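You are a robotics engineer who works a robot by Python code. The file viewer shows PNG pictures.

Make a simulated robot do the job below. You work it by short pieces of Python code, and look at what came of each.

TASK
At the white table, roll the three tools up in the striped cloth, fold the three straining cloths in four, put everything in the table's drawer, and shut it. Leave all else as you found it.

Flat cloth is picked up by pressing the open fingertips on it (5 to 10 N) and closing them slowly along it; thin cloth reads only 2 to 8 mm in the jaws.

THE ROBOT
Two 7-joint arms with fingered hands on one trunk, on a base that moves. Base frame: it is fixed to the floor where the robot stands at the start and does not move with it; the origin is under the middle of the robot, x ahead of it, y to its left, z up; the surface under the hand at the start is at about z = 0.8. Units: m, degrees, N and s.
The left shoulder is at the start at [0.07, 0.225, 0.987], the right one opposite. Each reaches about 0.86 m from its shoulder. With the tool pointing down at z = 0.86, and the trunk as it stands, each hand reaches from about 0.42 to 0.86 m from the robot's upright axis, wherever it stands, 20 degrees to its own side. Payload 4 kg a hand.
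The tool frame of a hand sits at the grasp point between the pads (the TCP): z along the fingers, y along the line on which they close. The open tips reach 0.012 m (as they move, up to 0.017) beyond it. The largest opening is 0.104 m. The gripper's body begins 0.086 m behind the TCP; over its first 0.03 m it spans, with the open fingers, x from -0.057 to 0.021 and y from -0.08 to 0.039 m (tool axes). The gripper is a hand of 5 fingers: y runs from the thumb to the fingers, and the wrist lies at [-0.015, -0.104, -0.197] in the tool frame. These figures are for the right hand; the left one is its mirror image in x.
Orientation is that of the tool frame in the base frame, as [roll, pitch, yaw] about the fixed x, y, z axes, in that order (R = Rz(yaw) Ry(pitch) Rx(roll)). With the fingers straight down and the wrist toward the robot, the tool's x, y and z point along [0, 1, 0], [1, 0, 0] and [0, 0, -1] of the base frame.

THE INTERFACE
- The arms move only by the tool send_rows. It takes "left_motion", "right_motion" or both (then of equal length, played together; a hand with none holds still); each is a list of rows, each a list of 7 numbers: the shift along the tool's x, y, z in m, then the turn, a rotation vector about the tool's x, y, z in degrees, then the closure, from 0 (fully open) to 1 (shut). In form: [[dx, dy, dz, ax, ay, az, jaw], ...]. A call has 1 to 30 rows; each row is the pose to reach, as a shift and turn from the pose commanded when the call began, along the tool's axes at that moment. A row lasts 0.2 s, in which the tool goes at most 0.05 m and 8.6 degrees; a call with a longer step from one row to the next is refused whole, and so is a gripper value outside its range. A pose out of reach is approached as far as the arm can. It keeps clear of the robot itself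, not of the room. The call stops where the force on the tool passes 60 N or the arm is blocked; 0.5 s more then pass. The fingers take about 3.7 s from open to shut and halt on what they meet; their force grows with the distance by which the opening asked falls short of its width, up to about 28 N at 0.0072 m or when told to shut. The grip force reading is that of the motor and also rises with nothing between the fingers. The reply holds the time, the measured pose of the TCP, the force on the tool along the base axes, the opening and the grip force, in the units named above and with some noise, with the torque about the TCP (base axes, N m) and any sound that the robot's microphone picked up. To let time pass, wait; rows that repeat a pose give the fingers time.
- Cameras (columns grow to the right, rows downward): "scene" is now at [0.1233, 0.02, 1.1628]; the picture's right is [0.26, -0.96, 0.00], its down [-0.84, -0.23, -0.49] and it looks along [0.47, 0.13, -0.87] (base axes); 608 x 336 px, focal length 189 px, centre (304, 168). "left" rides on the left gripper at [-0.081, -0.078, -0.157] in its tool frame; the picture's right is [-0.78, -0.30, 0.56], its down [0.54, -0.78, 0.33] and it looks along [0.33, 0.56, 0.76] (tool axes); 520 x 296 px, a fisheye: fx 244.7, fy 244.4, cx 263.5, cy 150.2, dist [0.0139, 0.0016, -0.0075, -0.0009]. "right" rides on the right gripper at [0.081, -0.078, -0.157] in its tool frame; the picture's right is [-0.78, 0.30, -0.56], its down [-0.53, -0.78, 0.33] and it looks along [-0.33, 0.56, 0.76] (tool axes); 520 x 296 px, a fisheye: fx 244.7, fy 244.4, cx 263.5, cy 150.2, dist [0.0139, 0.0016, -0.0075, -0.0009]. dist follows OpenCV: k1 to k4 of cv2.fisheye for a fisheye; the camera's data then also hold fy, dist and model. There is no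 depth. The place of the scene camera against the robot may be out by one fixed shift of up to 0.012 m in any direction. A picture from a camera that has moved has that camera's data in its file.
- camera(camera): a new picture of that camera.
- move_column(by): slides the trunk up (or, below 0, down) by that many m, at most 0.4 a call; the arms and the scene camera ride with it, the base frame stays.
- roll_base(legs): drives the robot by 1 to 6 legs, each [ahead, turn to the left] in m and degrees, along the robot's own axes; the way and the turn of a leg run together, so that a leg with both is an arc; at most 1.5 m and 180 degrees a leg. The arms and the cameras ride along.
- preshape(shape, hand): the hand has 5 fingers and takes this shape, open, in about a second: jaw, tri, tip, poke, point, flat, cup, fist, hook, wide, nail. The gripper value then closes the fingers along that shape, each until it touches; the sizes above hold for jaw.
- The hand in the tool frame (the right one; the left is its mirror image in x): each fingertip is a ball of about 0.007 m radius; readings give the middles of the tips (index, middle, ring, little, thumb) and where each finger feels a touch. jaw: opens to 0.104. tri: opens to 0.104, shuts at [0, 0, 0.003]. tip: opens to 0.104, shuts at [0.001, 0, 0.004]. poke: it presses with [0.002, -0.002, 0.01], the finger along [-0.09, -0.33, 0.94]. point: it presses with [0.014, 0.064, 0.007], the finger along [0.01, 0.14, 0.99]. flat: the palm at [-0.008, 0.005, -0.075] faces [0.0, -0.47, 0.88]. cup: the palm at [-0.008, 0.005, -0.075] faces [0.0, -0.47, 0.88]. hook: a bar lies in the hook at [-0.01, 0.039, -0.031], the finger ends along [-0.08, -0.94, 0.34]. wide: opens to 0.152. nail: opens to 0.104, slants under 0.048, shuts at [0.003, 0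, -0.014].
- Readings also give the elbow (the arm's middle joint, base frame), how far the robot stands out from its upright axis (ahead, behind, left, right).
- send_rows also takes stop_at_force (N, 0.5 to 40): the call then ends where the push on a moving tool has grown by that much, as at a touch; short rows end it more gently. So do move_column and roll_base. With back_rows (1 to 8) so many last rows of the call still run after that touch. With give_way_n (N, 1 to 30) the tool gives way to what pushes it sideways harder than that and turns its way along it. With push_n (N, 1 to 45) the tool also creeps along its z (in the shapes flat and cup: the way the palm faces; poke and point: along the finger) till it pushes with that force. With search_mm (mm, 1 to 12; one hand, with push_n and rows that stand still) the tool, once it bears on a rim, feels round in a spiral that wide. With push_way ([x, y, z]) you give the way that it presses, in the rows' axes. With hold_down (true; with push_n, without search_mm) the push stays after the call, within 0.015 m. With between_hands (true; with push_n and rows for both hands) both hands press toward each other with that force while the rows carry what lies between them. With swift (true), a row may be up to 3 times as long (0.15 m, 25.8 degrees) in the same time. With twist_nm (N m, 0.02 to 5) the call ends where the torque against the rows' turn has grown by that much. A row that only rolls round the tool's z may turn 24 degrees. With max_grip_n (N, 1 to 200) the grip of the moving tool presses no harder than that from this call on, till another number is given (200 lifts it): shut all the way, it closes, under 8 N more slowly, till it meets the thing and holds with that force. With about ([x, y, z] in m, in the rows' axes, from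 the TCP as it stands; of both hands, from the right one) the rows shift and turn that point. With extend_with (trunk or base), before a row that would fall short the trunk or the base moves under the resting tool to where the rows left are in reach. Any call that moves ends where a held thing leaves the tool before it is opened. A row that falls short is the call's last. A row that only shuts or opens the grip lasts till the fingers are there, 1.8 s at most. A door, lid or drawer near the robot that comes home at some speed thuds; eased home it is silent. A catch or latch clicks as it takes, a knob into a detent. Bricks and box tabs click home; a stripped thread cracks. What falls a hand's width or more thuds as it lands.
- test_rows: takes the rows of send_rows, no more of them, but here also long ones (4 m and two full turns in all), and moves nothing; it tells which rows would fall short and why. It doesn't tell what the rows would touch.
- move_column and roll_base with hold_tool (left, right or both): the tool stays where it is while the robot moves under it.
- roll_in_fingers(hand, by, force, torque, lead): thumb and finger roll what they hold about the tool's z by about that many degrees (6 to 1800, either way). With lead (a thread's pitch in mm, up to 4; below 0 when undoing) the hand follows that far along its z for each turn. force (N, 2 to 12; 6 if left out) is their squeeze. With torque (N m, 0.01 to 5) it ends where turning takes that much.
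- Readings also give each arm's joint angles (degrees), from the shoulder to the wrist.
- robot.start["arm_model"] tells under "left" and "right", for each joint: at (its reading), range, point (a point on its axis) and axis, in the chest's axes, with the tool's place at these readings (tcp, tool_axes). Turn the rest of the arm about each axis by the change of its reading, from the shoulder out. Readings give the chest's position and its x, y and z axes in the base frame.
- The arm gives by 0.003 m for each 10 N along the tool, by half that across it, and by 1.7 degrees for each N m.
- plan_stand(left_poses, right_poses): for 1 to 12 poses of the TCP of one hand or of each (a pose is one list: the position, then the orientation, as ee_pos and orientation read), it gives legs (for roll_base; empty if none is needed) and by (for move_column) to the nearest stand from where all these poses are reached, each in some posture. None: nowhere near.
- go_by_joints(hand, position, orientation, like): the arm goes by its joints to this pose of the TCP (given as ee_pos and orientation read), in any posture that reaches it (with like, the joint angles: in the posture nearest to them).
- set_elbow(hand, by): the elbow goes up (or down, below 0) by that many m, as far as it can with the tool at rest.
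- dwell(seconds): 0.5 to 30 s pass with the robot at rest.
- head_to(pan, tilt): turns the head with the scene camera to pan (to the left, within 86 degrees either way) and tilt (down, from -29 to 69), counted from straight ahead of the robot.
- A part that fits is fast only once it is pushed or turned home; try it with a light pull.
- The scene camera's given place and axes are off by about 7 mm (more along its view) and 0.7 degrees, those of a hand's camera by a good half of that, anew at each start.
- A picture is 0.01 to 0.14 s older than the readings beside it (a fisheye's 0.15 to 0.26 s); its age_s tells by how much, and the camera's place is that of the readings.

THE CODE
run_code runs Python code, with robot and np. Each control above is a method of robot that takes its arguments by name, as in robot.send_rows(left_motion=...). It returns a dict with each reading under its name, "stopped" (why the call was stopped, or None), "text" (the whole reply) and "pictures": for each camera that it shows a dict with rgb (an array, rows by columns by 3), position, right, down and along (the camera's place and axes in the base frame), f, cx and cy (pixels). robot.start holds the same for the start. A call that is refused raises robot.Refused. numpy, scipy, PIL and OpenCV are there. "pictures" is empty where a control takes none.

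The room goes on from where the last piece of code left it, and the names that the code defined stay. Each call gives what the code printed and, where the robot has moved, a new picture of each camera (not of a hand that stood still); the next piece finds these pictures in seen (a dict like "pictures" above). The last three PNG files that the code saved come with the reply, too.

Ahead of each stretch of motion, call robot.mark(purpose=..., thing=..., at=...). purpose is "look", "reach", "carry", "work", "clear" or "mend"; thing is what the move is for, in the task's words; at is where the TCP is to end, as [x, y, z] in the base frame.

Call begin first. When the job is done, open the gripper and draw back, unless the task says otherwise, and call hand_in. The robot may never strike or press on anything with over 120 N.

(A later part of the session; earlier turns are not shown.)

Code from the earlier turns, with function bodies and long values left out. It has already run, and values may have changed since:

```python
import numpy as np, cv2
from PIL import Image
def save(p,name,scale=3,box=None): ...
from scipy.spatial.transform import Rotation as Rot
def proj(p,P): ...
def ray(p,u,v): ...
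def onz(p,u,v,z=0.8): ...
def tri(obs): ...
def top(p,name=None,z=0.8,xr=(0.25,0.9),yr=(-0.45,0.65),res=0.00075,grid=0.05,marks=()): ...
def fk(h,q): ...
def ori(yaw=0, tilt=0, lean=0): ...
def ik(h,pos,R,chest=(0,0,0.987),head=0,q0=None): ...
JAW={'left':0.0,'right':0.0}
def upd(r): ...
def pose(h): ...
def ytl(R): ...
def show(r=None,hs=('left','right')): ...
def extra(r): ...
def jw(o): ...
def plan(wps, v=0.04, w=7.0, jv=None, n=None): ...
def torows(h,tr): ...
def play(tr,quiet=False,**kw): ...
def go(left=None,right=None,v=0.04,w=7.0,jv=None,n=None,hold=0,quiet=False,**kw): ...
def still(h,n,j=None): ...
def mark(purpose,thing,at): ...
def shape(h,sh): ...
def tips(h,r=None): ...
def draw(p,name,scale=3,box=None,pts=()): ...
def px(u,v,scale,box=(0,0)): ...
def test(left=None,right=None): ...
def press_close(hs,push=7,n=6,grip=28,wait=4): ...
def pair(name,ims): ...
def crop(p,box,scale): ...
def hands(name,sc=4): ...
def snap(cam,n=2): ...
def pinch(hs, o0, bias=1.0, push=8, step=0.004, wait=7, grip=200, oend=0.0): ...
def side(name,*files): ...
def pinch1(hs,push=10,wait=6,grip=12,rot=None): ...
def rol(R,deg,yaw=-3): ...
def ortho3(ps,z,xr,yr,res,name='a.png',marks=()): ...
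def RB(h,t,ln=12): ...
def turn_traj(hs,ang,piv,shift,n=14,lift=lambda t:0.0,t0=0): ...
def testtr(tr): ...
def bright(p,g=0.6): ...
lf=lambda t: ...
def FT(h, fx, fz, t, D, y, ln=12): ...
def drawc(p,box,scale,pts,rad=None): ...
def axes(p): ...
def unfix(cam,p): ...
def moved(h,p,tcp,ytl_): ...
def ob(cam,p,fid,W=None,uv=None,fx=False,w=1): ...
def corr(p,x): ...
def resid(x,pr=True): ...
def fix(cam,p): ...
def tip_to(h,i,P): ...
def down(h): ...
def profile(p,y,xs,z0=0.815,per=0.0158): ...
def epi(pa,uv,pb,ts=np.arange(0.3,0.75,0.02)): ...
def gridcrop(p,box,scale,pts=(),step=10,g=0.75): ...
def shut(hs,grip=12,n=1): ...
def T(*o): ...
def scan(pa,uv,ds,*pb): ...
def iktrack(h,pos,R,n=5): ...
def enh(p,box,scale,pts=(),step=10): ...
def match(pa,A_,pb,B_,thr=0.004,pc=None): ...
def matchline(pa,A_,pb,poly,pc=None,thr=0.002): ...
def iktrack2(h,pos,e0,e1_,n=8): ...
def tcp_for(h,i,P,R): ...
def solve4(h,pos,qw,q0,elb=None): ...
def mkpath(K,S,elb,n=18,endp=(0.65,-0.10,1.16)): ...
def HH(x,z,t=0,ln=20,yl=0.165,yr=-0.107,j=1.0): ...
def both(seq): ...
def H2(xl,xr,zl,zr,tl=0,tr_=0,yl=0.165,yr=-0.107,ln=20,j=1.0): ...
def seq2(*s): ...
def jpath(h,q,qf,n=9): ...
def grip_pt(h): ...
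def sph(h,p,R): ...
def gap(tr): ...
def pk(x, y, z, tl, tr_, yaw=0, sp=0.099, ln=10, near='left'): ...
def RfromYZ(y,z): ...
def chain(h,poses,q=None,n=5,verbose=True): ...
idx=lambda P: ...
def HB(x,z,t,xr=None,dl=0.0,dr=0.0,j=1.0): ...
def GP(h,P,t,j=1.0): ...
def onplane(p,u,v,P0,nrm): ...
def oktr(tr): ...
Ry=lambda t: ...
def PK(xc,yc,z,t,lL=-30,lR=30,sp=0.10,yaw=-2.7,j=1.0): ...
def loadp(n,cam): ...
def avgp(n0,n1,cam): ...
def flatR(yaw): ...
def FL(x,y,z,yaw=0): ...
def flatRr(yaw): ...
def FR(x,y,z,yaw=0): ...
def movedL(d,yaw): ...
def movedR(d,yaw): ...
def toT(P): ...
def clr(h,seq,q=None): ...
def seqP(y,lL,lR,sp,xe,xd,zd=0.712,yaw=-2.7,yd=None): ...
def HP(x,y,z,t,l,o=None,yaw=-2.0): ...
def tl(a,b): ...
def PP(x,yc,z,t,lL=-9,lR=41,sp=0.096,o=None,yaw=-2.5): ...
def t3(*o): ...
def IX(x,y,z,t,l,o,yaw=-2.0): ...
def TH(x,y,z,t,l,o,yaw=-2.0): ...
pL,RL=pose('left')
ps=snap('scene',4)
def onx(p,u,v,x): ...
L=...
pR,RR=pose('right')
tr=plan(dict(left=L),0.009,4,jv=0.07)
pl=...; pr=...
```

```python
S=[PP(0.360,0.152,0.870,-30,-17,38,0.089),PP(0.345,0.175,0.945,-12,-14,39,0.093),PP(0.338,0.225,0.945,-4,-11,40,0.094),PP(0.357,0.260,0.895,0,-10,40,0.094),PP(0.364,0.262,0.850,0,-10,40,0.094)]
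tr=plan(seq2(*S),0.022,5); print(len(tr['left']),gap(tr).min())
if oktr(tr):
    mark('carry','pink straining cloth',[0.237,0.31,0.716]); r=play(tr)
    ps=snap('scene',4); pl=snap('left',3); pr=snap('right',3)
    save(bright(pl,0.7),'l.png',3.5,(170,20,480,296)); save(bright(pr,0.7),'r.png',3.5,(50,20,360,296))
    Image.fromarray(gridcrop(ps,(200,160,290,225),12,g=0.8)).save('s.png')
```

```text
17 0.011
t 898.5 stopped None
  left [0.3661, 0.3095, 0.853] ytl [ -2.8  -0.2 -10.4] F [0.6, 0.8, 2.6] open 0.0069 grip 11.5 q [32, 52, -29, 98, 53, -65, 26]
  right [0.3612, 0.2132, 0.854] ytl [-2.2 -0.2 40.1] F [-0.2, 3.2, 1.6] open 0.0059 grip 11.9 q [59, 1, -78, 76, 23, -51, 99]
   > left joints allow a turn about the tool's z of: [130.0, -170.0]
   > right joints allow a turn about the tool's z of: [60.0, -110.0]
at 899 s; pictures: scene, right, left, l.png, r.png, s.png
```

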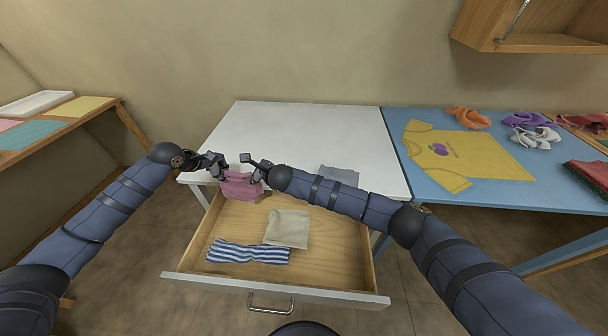

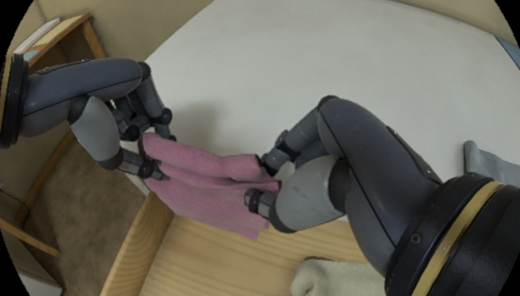

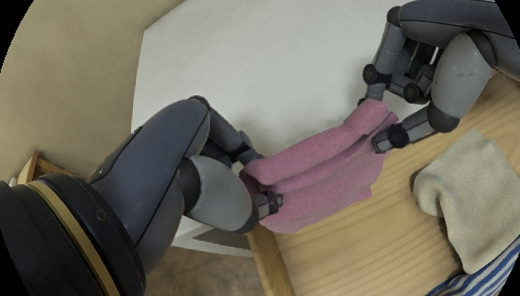

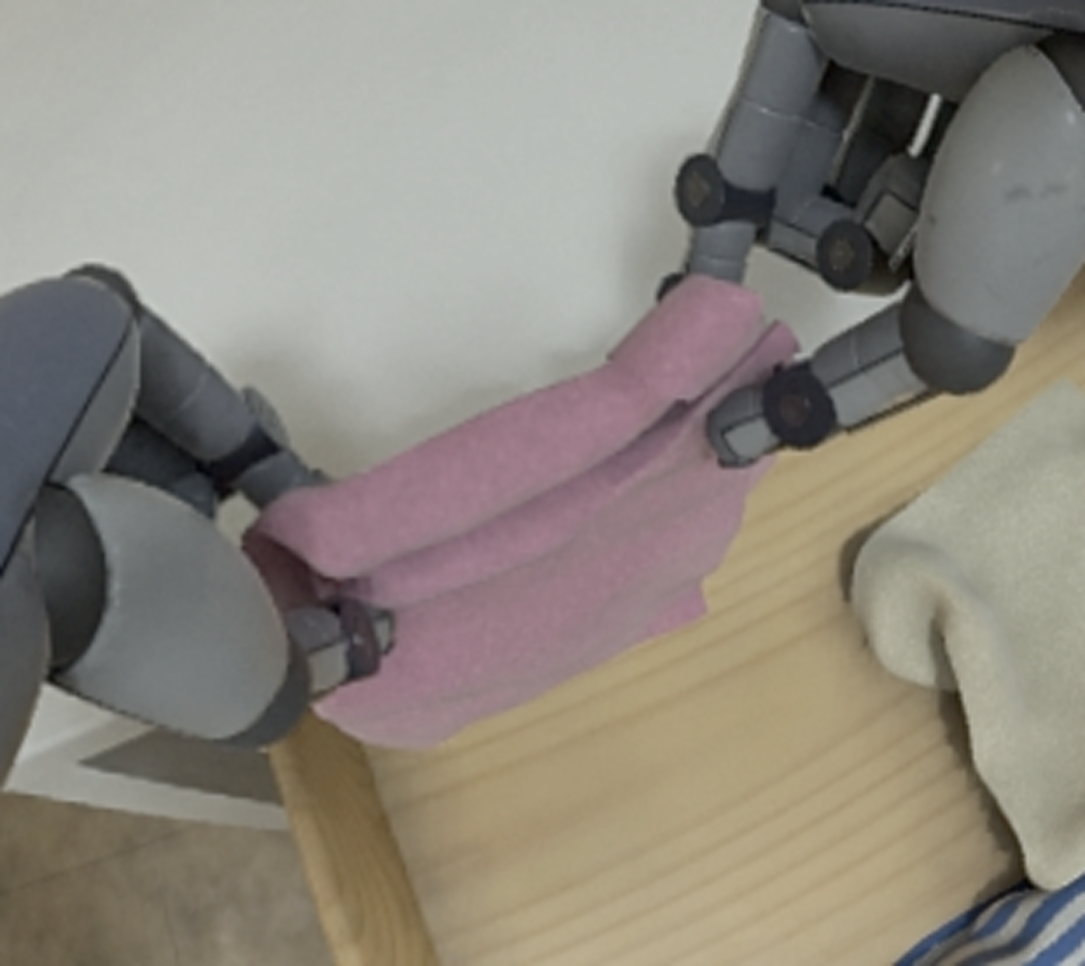

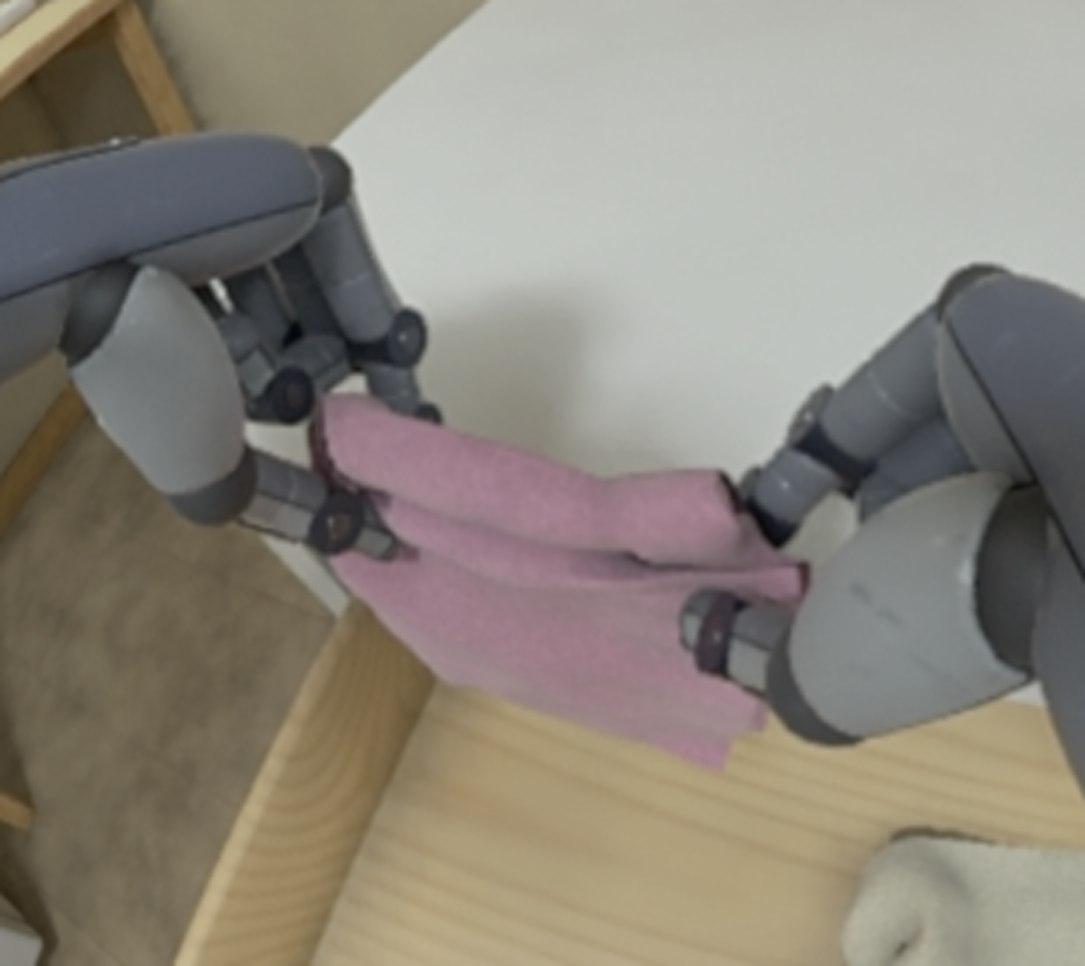

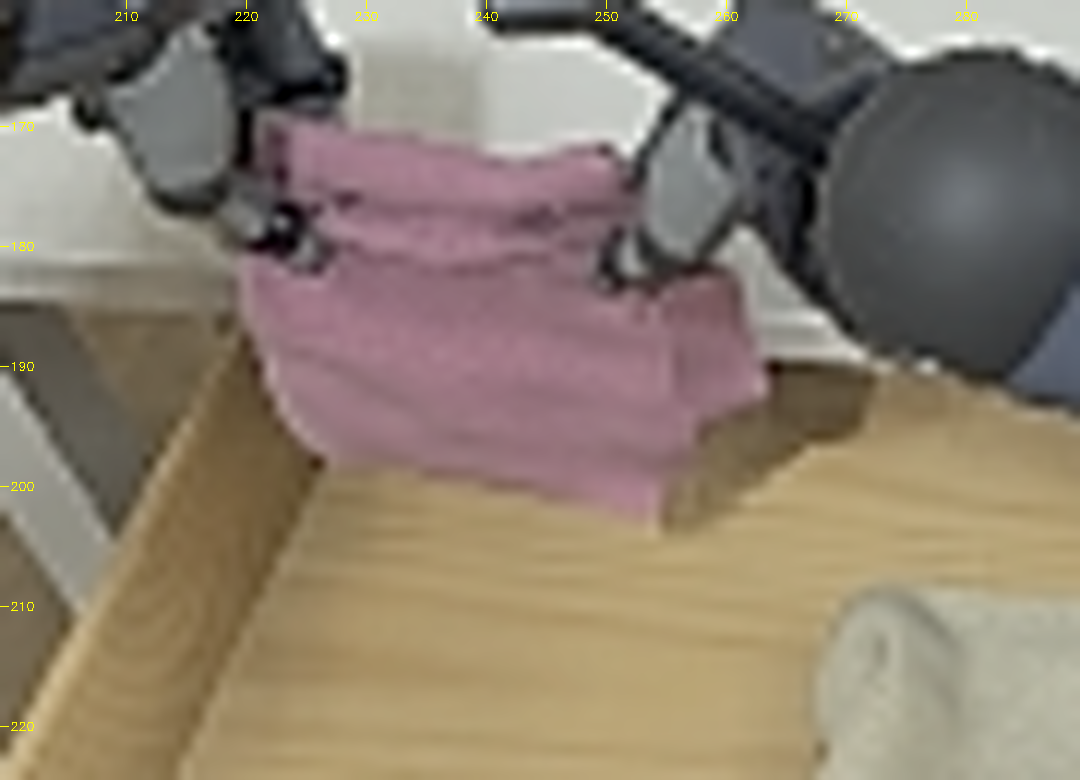

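```python
print(t3((pl,371.5,194.5),(pr,257,239),(ps,254.5,203.8)))
print(t3((pl,292,233),(pr,177,215),(ps,226,198)))
k3=(-9,40,0.094)
S=[PP(0.362,0.262,0.815,0,*k3),PP(0.334,0.262,0.797,-5,*k3),PP(0.280,0.262,0.756,-10,*k3),PP(0.240,0.261,0.712,-10,*k3)]
clr('left',[s[0] for s in S]); clr('right',[s[1] for s in S]); print(gap(seq2(*S)))
```

```text
(array([0.353, 0.227, 0.718]), array([0.001, 0.001, 0.001]))
(array([0.348, 0.33 , 0.753]), array([0.001, 0.003, 0.002]))
l [0.364 0.31  0.819] [ 30  50 -30  97  50 -61  26] err 0.0 wr [0.26 0.36 1.01] {'top': (0.012, 11)}
l [0.336 0.31  0.801] [ 19  54 -28 104  45 -53  31] err 0.0 wr [0.22 0.36 0.98] {}
l [0.281 0.31  0.76 ] [  0  57 -22 111  32 -40  39] err 0.0 wr [0.15 0.36 0.93] {}
l [0.241 0.309 0.716] [-10  55 -19 111  24 -34  41] err 0.0 wr [0.11 0.36 0.89] {'floor': (0.02, 12), 'lwall': (0.007, 8)}
r [0.36  0.212 0.818] [ 56   0 -79  73  20 -47 100] err 0.0 wr [0.25 0.08 0.96] {'top': (0.012, 11)}
r [0.332 0.212 0.8  ] [ 51   1 -80  78   7 -49 106] err 0.0 wr [0.21 0.08 0.93] {'top': (0.011, 8)}
r [0.277 0.212 0.759] [ 41   3 -83  83 -11 -51 113] err 0.0 wr [0.14 0.08 0.88] {}
r [0.237 0.211 0.715] [ 35   3 -86  82 -20 -50 118] err 0.0 wr [0.1  0.08 0.84] {'floor': (0.02, 12), 'front': (0.017, 2)}
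[0.007 0.007 0.007 0.007]
at 899 s; pictures: none, as the robot has not moved
```

```python
k3=(-9.5,40,0.094)
S=[PP(0.355,0.262,0.815,0,*k3),PP(0.326,0.262,0.790,-5,*k3),PP(0.278,0.262,0.750,-10,*k3),PP(0.240,0.261,0.711,-10,*k3)]
tr=plan(seq2(*S),0.012,4)
if oktr(tr):
    r=play(tr,stop_at_force=10)
    ps=snap('scene',4); pl=snap('left',3); pr=snap('right',3)
    save(bright(pl,0.7),'l.png',3.5,(170,20,480,296)); save(bright(pr,0.7),'r.png',3.5,(50,20,360,296))
    ortho3([ps,pl,pr],0.695,(0.12,0.42),(0.12,0.40),0.00055,'a.png')
```

```text
t 907.4 stopped None
  left [0.2406, 0.309, 0.7159] ytl [-2.7 -9.8 -9.2] F [3.5, -2.4, 2.8] open 0.0069 grip 11.6 q [-10, 56, -20, 111, 24, -33, 43]
  right [0.2371, 0.2123, 0.7134] ytl [-2.7 -9.8 40.4] F [0.5, 3.5, 1.4] open 0.0059 grip 12.0 q [35, 3, -86, 82, -21, -49, 119]
   > left joints allow a turn about the tool's z of: [20.0, -130.0]
   > right joints allow a turn about the tool's z of: [40.0, -50.0]
at 908 s; pictures: scene, right, left, l.png, r.png, a.png
```

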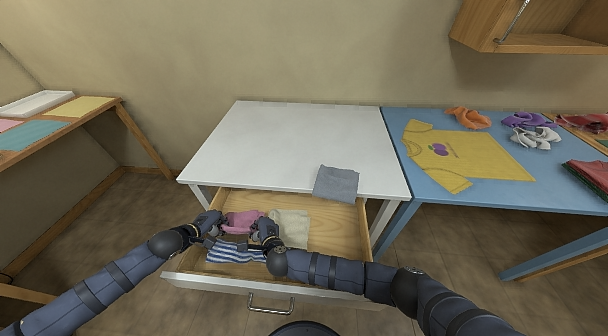

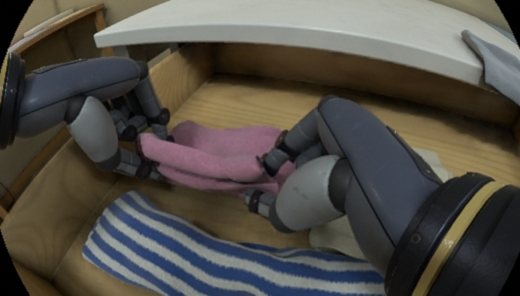

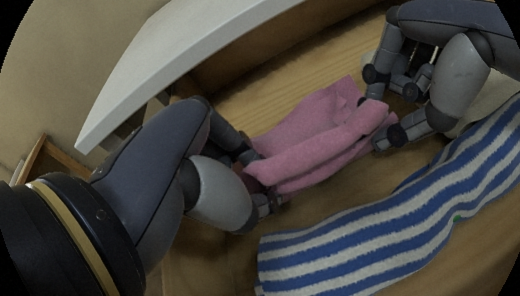

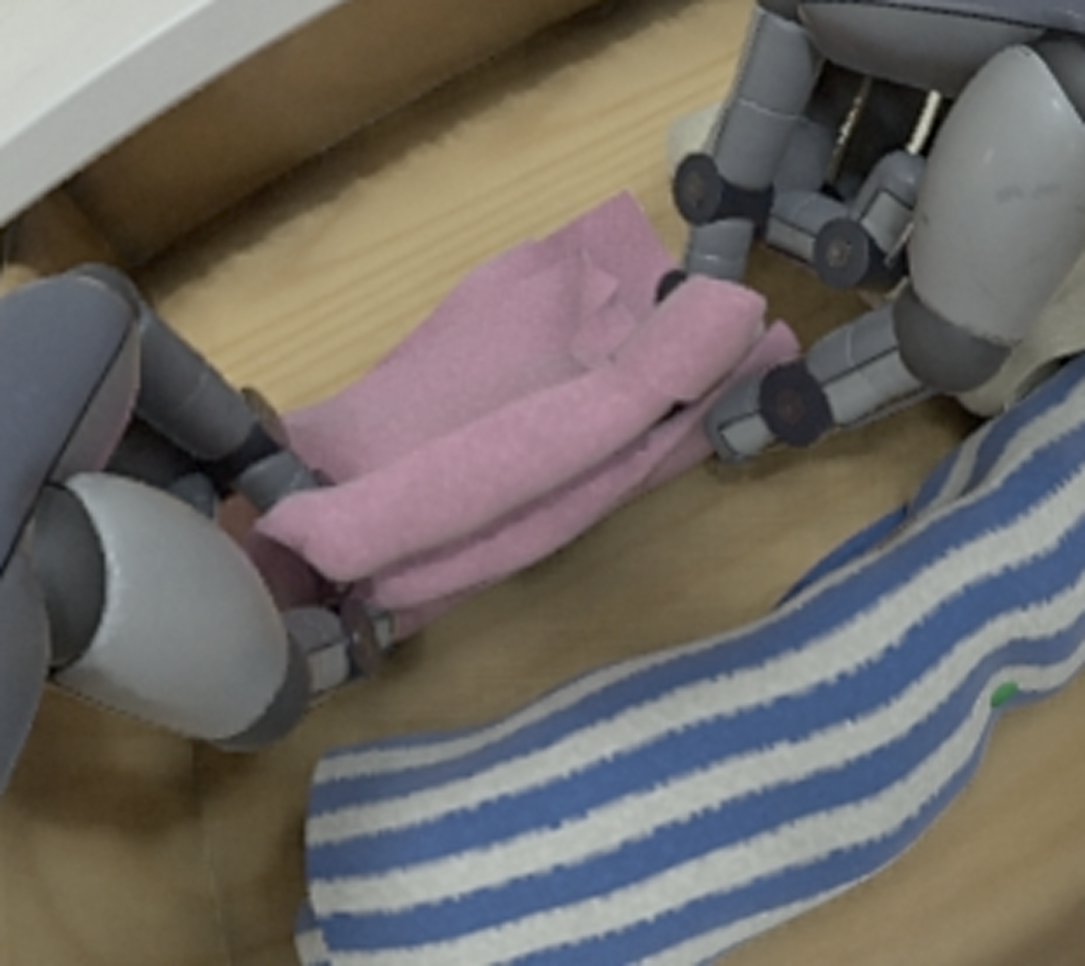

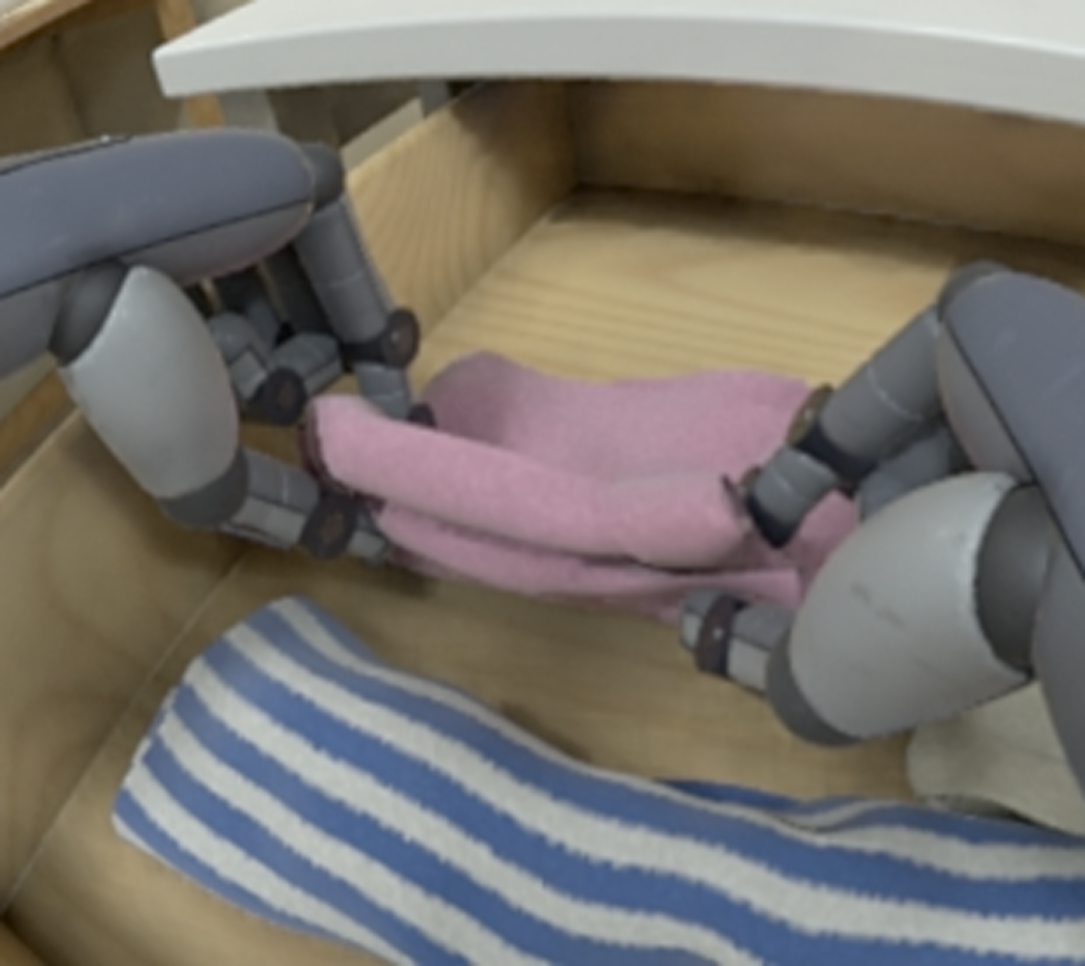

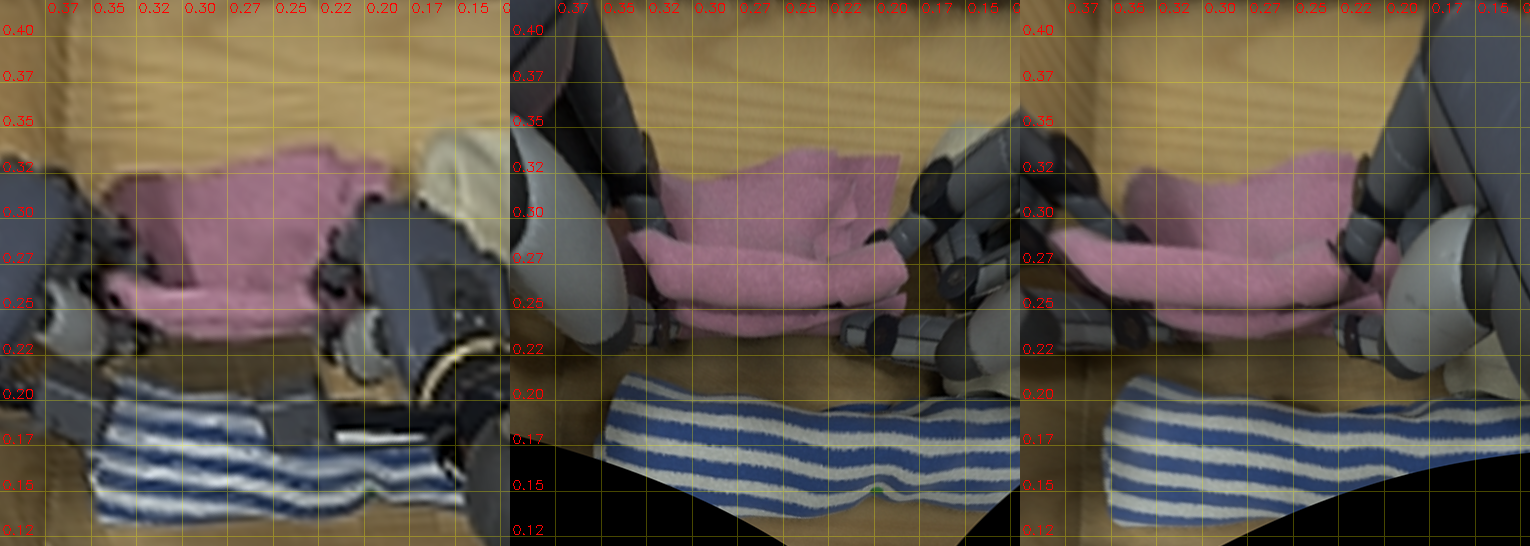

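```python
t0=plan(seq2(PP(0.232,0.261,0.714,-11,-9.5,40,0.094,0.02)),0.004,2,n=4)
for h in t0: t0[h]=[(p,R,jw(.02)) for p,R,j in t0[h]]
S=[PP(0.222,0.258,0.730,-12,-9.5,40,0.102,0.022),PP(0.217,0.250,0.758,-13,-11,38,0.125,0.024),PP(0.232,0.205,0.835,-18,-22,28,0.17,0.035),PP(0.255,0.10,0.880,-26,-32,18,0.19,0.05)]
clr('left',[s[0] for s in S]); clr('right',[s[1] for s in S]); print(gap(seq2(*S)))
mark('clear','pink straining cloth',S[-1][0][0])
r=play(t0,quiet=True)
tr=plan(seq2(*S),0.022,5)
if oktr(tr): r=play(tr)
ps=snap('scene',4); pl=snap('left',3); pr=snap('right',3)
save(ps,'s.png',2.4); ortho3([ps,pl,pr],0.805,(0.27,0.54),(-0.23,0.05),0.00055,'a.png')
ortho3([ps,pl,pr],0.695,(0.12,0.42),(0.12,0.40),0.00055,'b.png')
```

```text
l [0.223 0.31  0.734] [-17  58 -14 116  21 -32  46] err 0.0 wr [0.08 0.36 0.9 ] {'lwall': (0.021, 8)}
l [0.219 0.313 0.762] [-21  62  -9 120  24 -31  48] err 0.0 wr [0.08 0.37 0.92] {}
l [0.235 0.291 0.839] [-25  71  -2 124  35 -22  53] err 0.0 wr [0.08 0.39 0.97] {}
l [0.258 0.197 0.883] [ -8  57 -13 128  32 -26  50] err 0.0 wr [0.1  0.32 0.98] {}
r [0.219 0.205 0.733] [ 34   5 -87  89 -23 -54 117] err 0.0 wr [0.08 0.07 0.85] {'front': (0.024, 2)}
r [0.213 0.185 0.761] [ 36   8 -86  97 -20 -61 113] err 0.0 wr [0.07 0.06 0.88] {}
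r [0.227 0.118 0.838] [ 43  14 -84 114 -12 -78 101] err 0.0 wr [0.07 0.02 0.97] {}
r [0.249 0.004 0.883] [ 48  30 -83 129 -12 -85  94] err 0.0 wr [ 0.07 -0.06  1.  ] {}
[0.017 0.038 0.088 0.108]
t 912.4 stopped None
  left [0.2573, 0.1976, 0.8831] ytl [ -2.3 -26.  -32. ] F [1.3, 2.1, 2.6] open 0.0485 grip 0.1 q [-8, 58, -14, 128, 31, -25, 52]
  right [0.2477, 0.005, 0.8846] ytl [ -2.6 -26.1  18.2] F [-0.1, 0.1, -1.3] open 0.0495 grip 0.0 q [48, 29, -83, 129, -12, -86, 94]
   > left joints allow a turn about the tool's z of: [20.0, -90.0]
   > right joints allow a turn about the tool's z of: [60.0, -220.0]
at 912 s; pictures: scene, right, left, s.png, a.png, b.png
```

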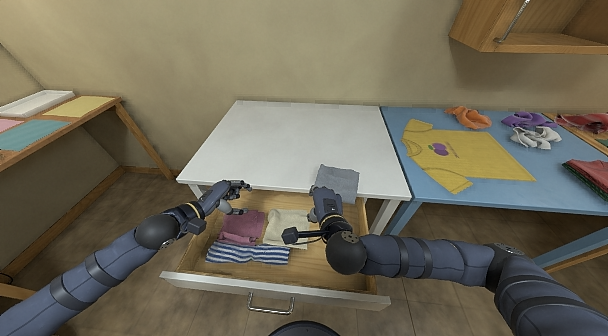

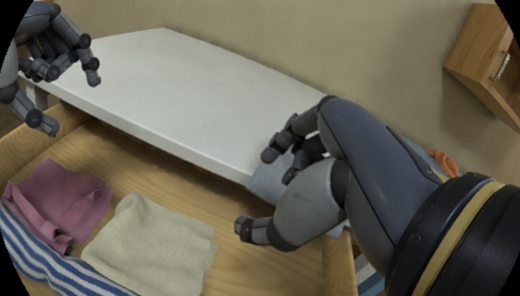

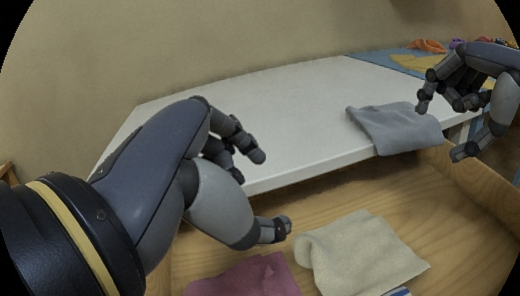

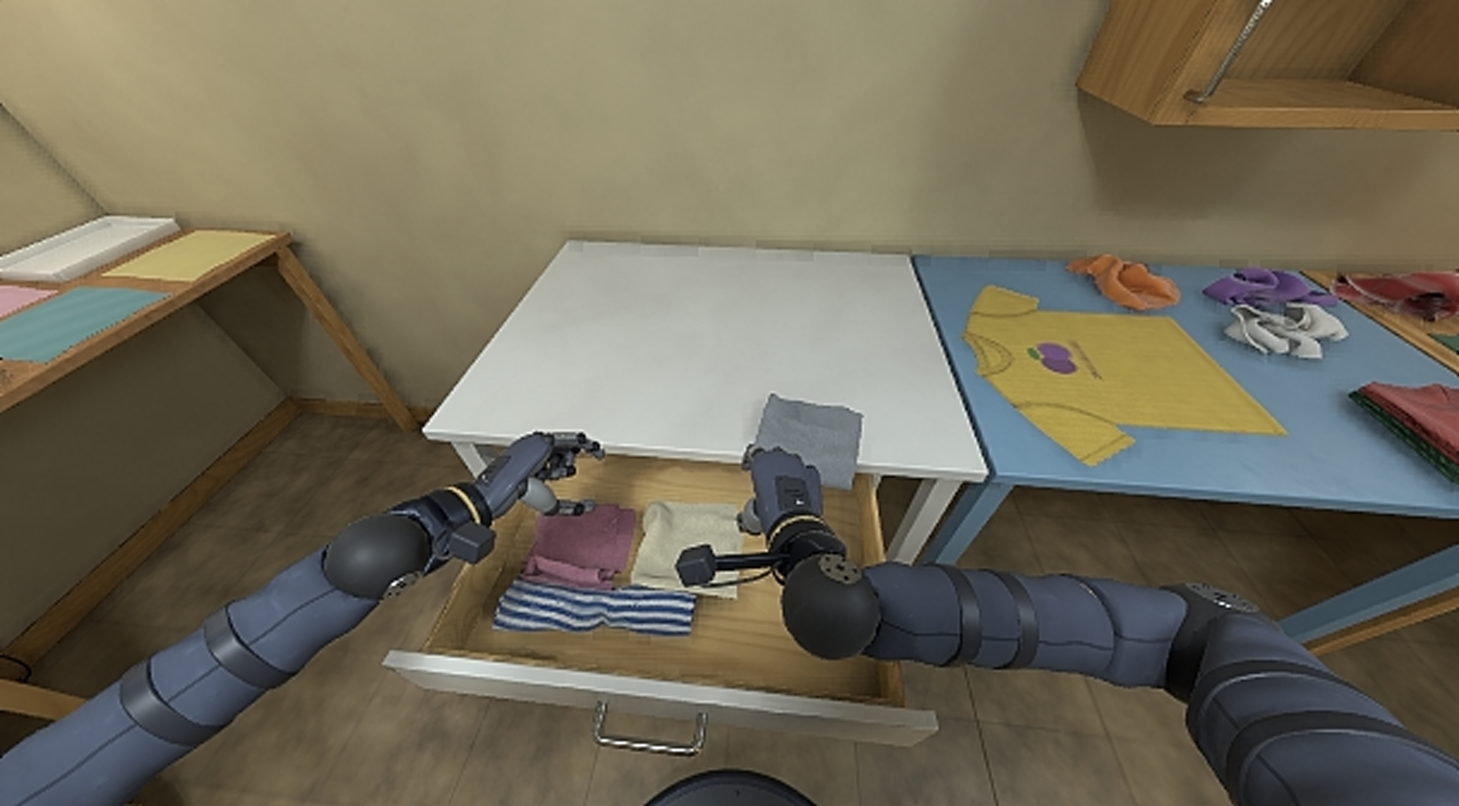

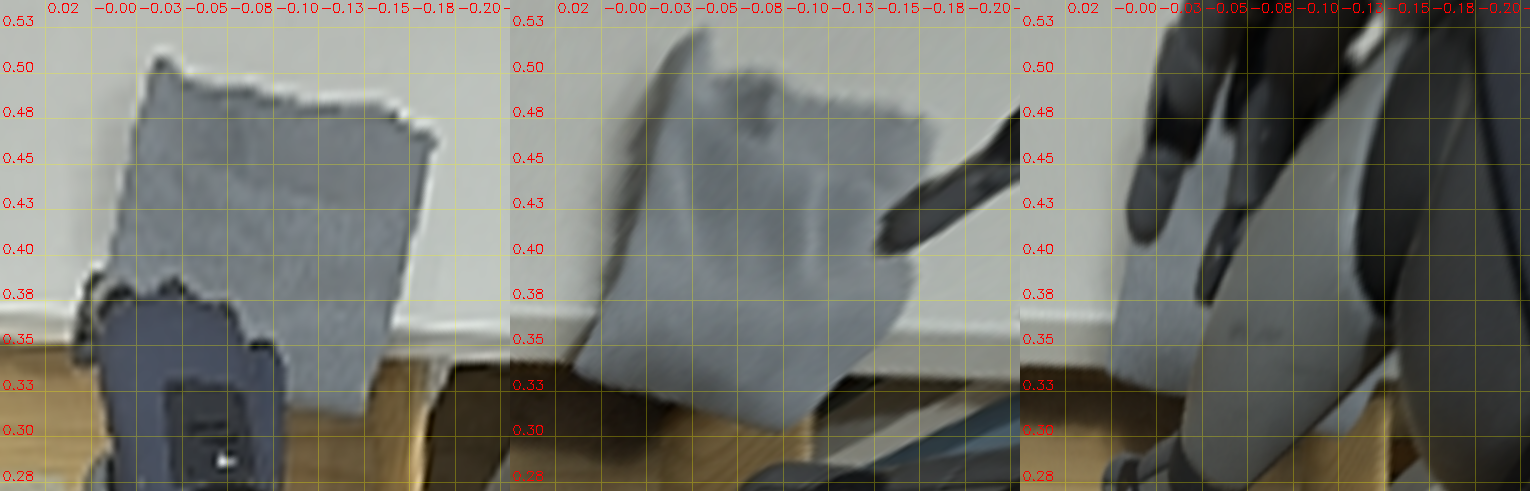

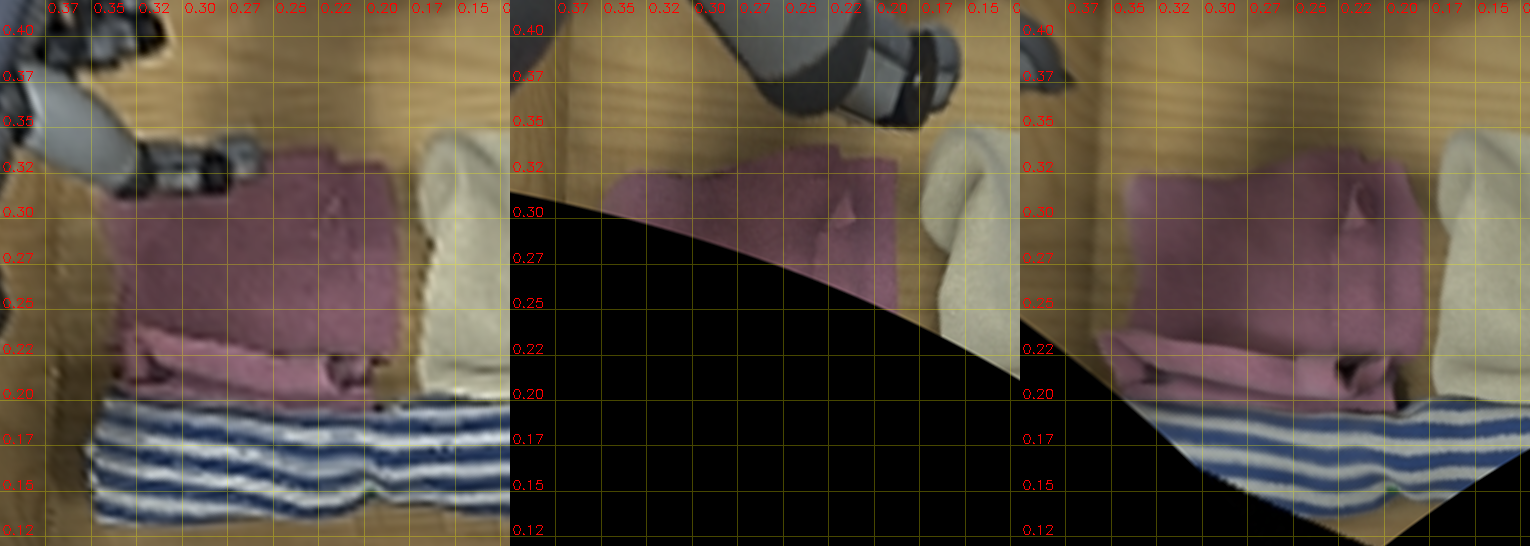

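```python
pr=snap('right',6); ps=snap('scene',8)
Image.fromarray(gridcrop(pr,(0,145,130,270),9,g=0.65)).save('r.png'); Image.fromarray(gridcrop(ps,(205,200,280,260),15,g=0.7)).save('s.png')
```

```text
at 912 s; pictures: r.png, s.png
```

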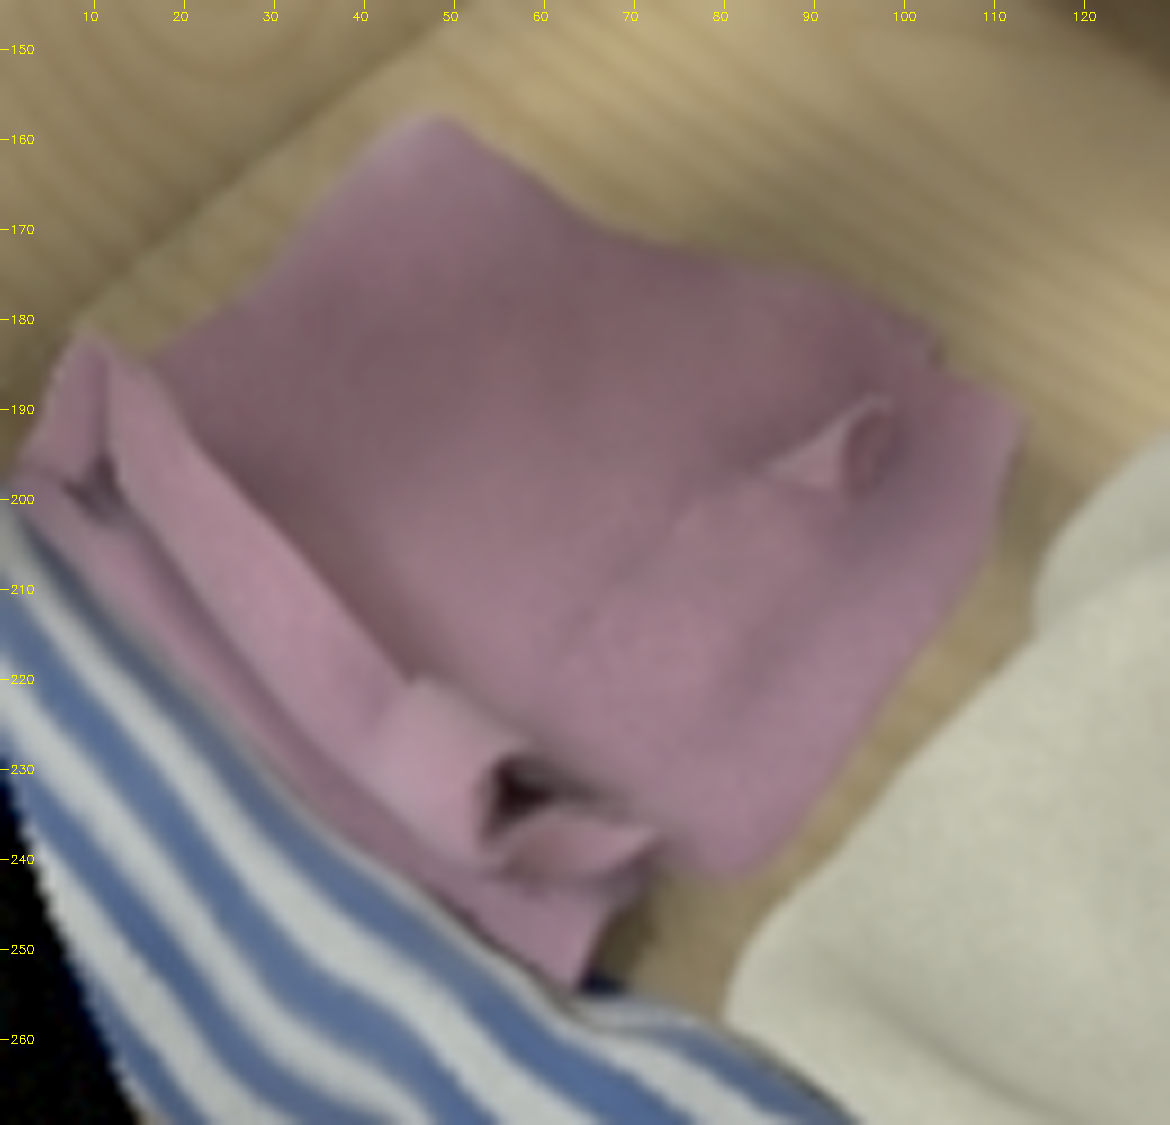

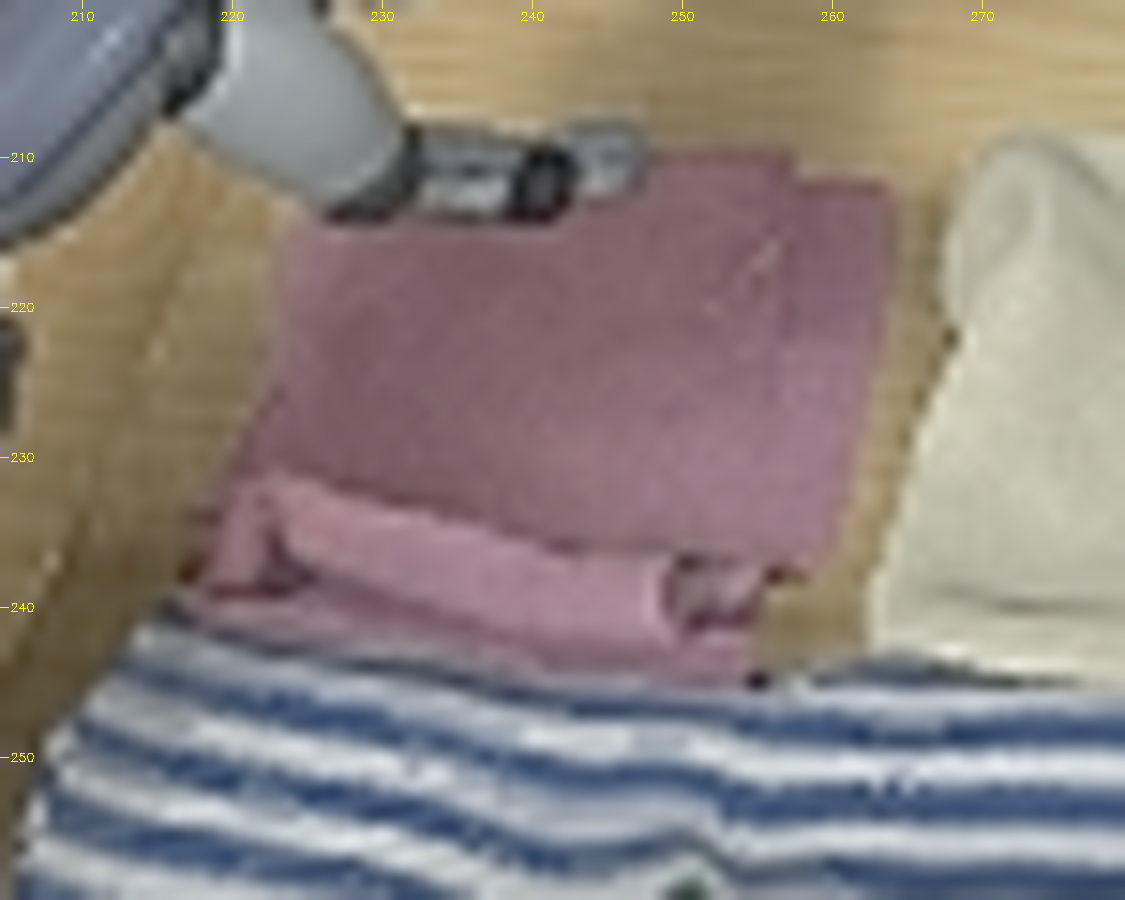

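```python
print('tube right top',t3((pr,57,229),(ps,250,236.6)))
print('left top',t3((pr,9,181),(ps,222,231.5)))
print('A',t3((pr,63,254.5),(ps,254.3,245)))
print('C3',t3((pr,113,191),(ps,263.8,212)))
print('dogear',t3((pr,97.5,189),(ps,256.3,215.3)))
pl=snap('left',6)
Image.fromarray(gridcrop(pl,(335,85,465,175),9,g=0.7)).save('l.png'); Image.fromarray(gridcrop(ps,(305,158,368,210),16,g=0.7)).save('s.png')
Image.fromarray(gridcrop(pr,(235,140,365,250),9,g=0.7)).save('r.png')
```

```text
tube right top (array([0.213, 0.209, 0.72 ]), array([0.001, 0.001]))
left top (array([0.212, 0.299, 0.752]), array([0., 0.]))
A (array([0.196, 0.195, 0.692]), array([0.001, 0.001]))
C3 (array([0.324, 0.186, 0.702]), array([0., 0.]))
dogear (array([0.314, 0.213, 0.697]), array([0.003, 0.003]))
at 912 s; pictures: l.png, s.png, r.png
```

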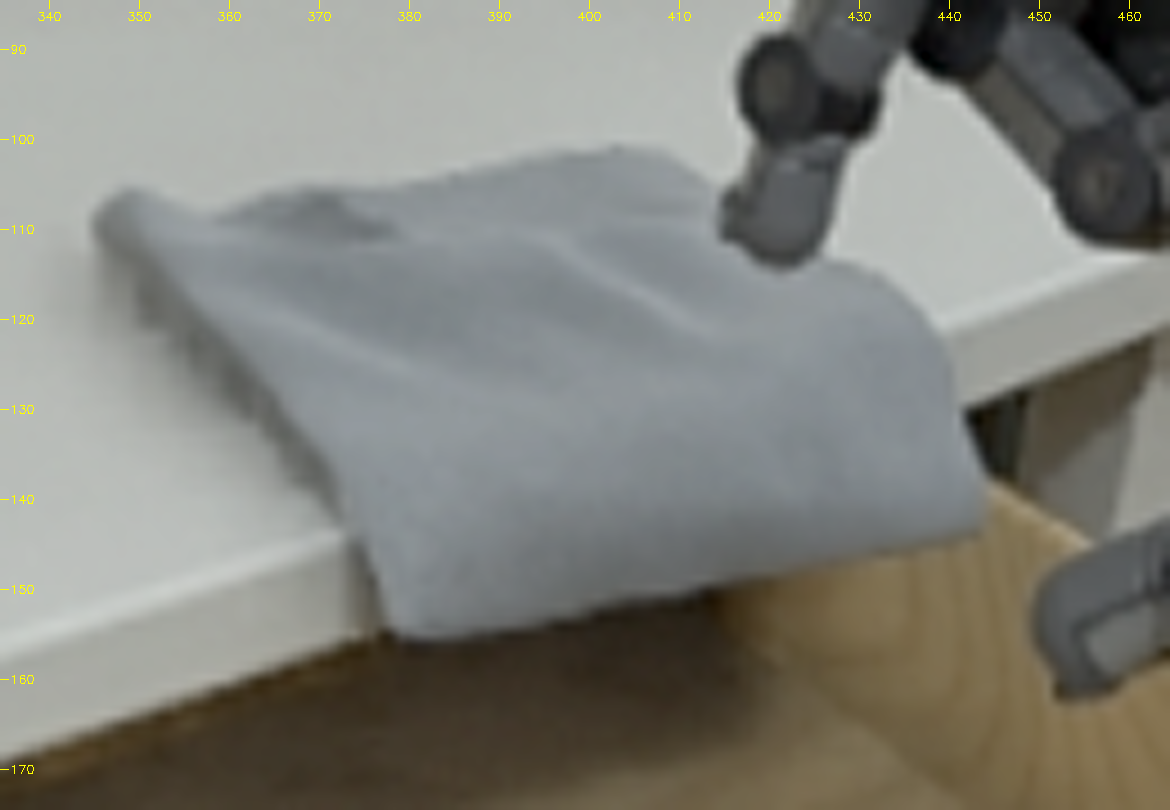

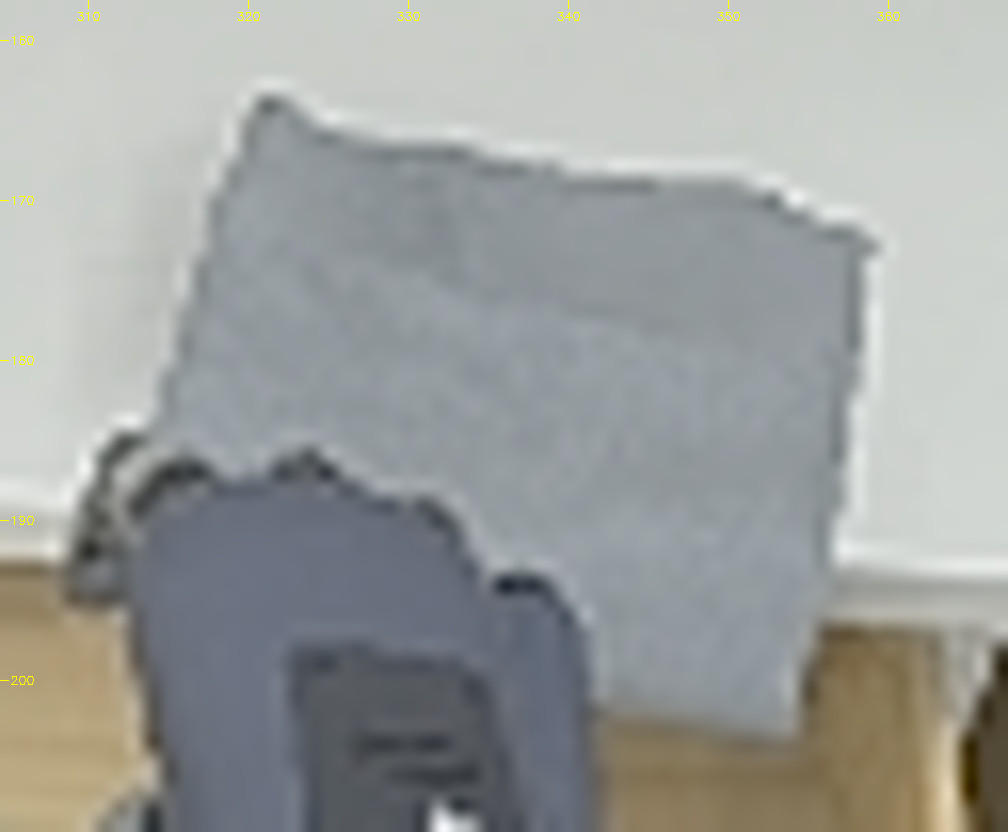

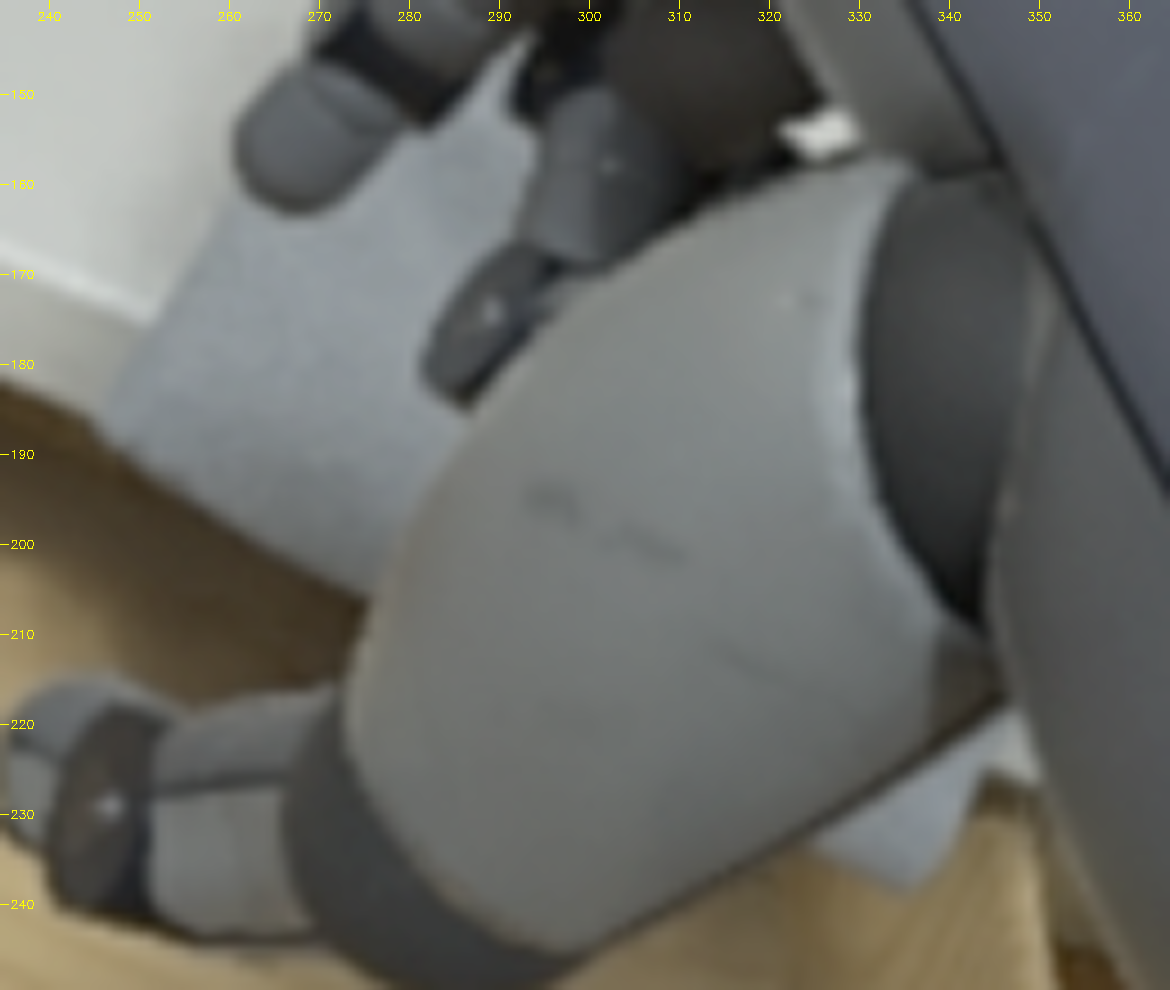

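```python
L=[HP(0.262,0.270,0.835,-16,-18,0.02),HP(0.266,0.296,0.775,-10,-10,0.006)]
clr('left',L+[HP(0.255,0.297,0.728,-10,-10,0.006),HP(0.195,0.297,0.722,-10,-10,0.006)])
tr=plan(dict(left=L),0.025,5)
if oktr(tr):
    mark('work','pink straining cloth',[0.195,0.297,0.725]); r=play(tr)
    pl=snap('left',4); pr=snap('right',4)
    Image.fromarray(gridcrop(pl,(200,100,460,296),5,g=0.7)).save('l.png'); Image.fromarray(gridcrop(pr,(0,125,150,270),7,g=0.65)).save('r.png')
```

```text
l [0.261 0.271 0.839] [ -6  65 -15 124  33 -35  52] err 0.0 wr [0.11 0.35 0.99] {}
l [0.265 0.297 0.779] [ -1  61 -22 117  30 -42  46] err 0.0 wr [0.13 0.35 0.95] {}
l [0.254 0.298 0.732] [ -5  57 -23 112  24 -36  46] err 0.0 wr [0.12 0.35 0.9 ] {'lwall': (0.024, 8)}
l [0.194 0.298 0.726] [-22  58 -14 120  16 -33  52] err 0.0 wr [0.06 0.35 0.9 ] {'floor': (0.029, 12), 'lwall': (0.022, 8)}
t 914.5 stopped None
  left [0.266, 0.2963, 0.7788] ytl [ -2.1 -10.1 -10.2] F [1.7, 1.5, 2.3] open 0.0069 grip 0.2 q [-1, 61, -22, 117, 30, -41, 46]
   > left joints allow a turn about the tool's z of: [20.0, -90.0]
at 915 s; pictures: scene, left, l.png, r.png
```

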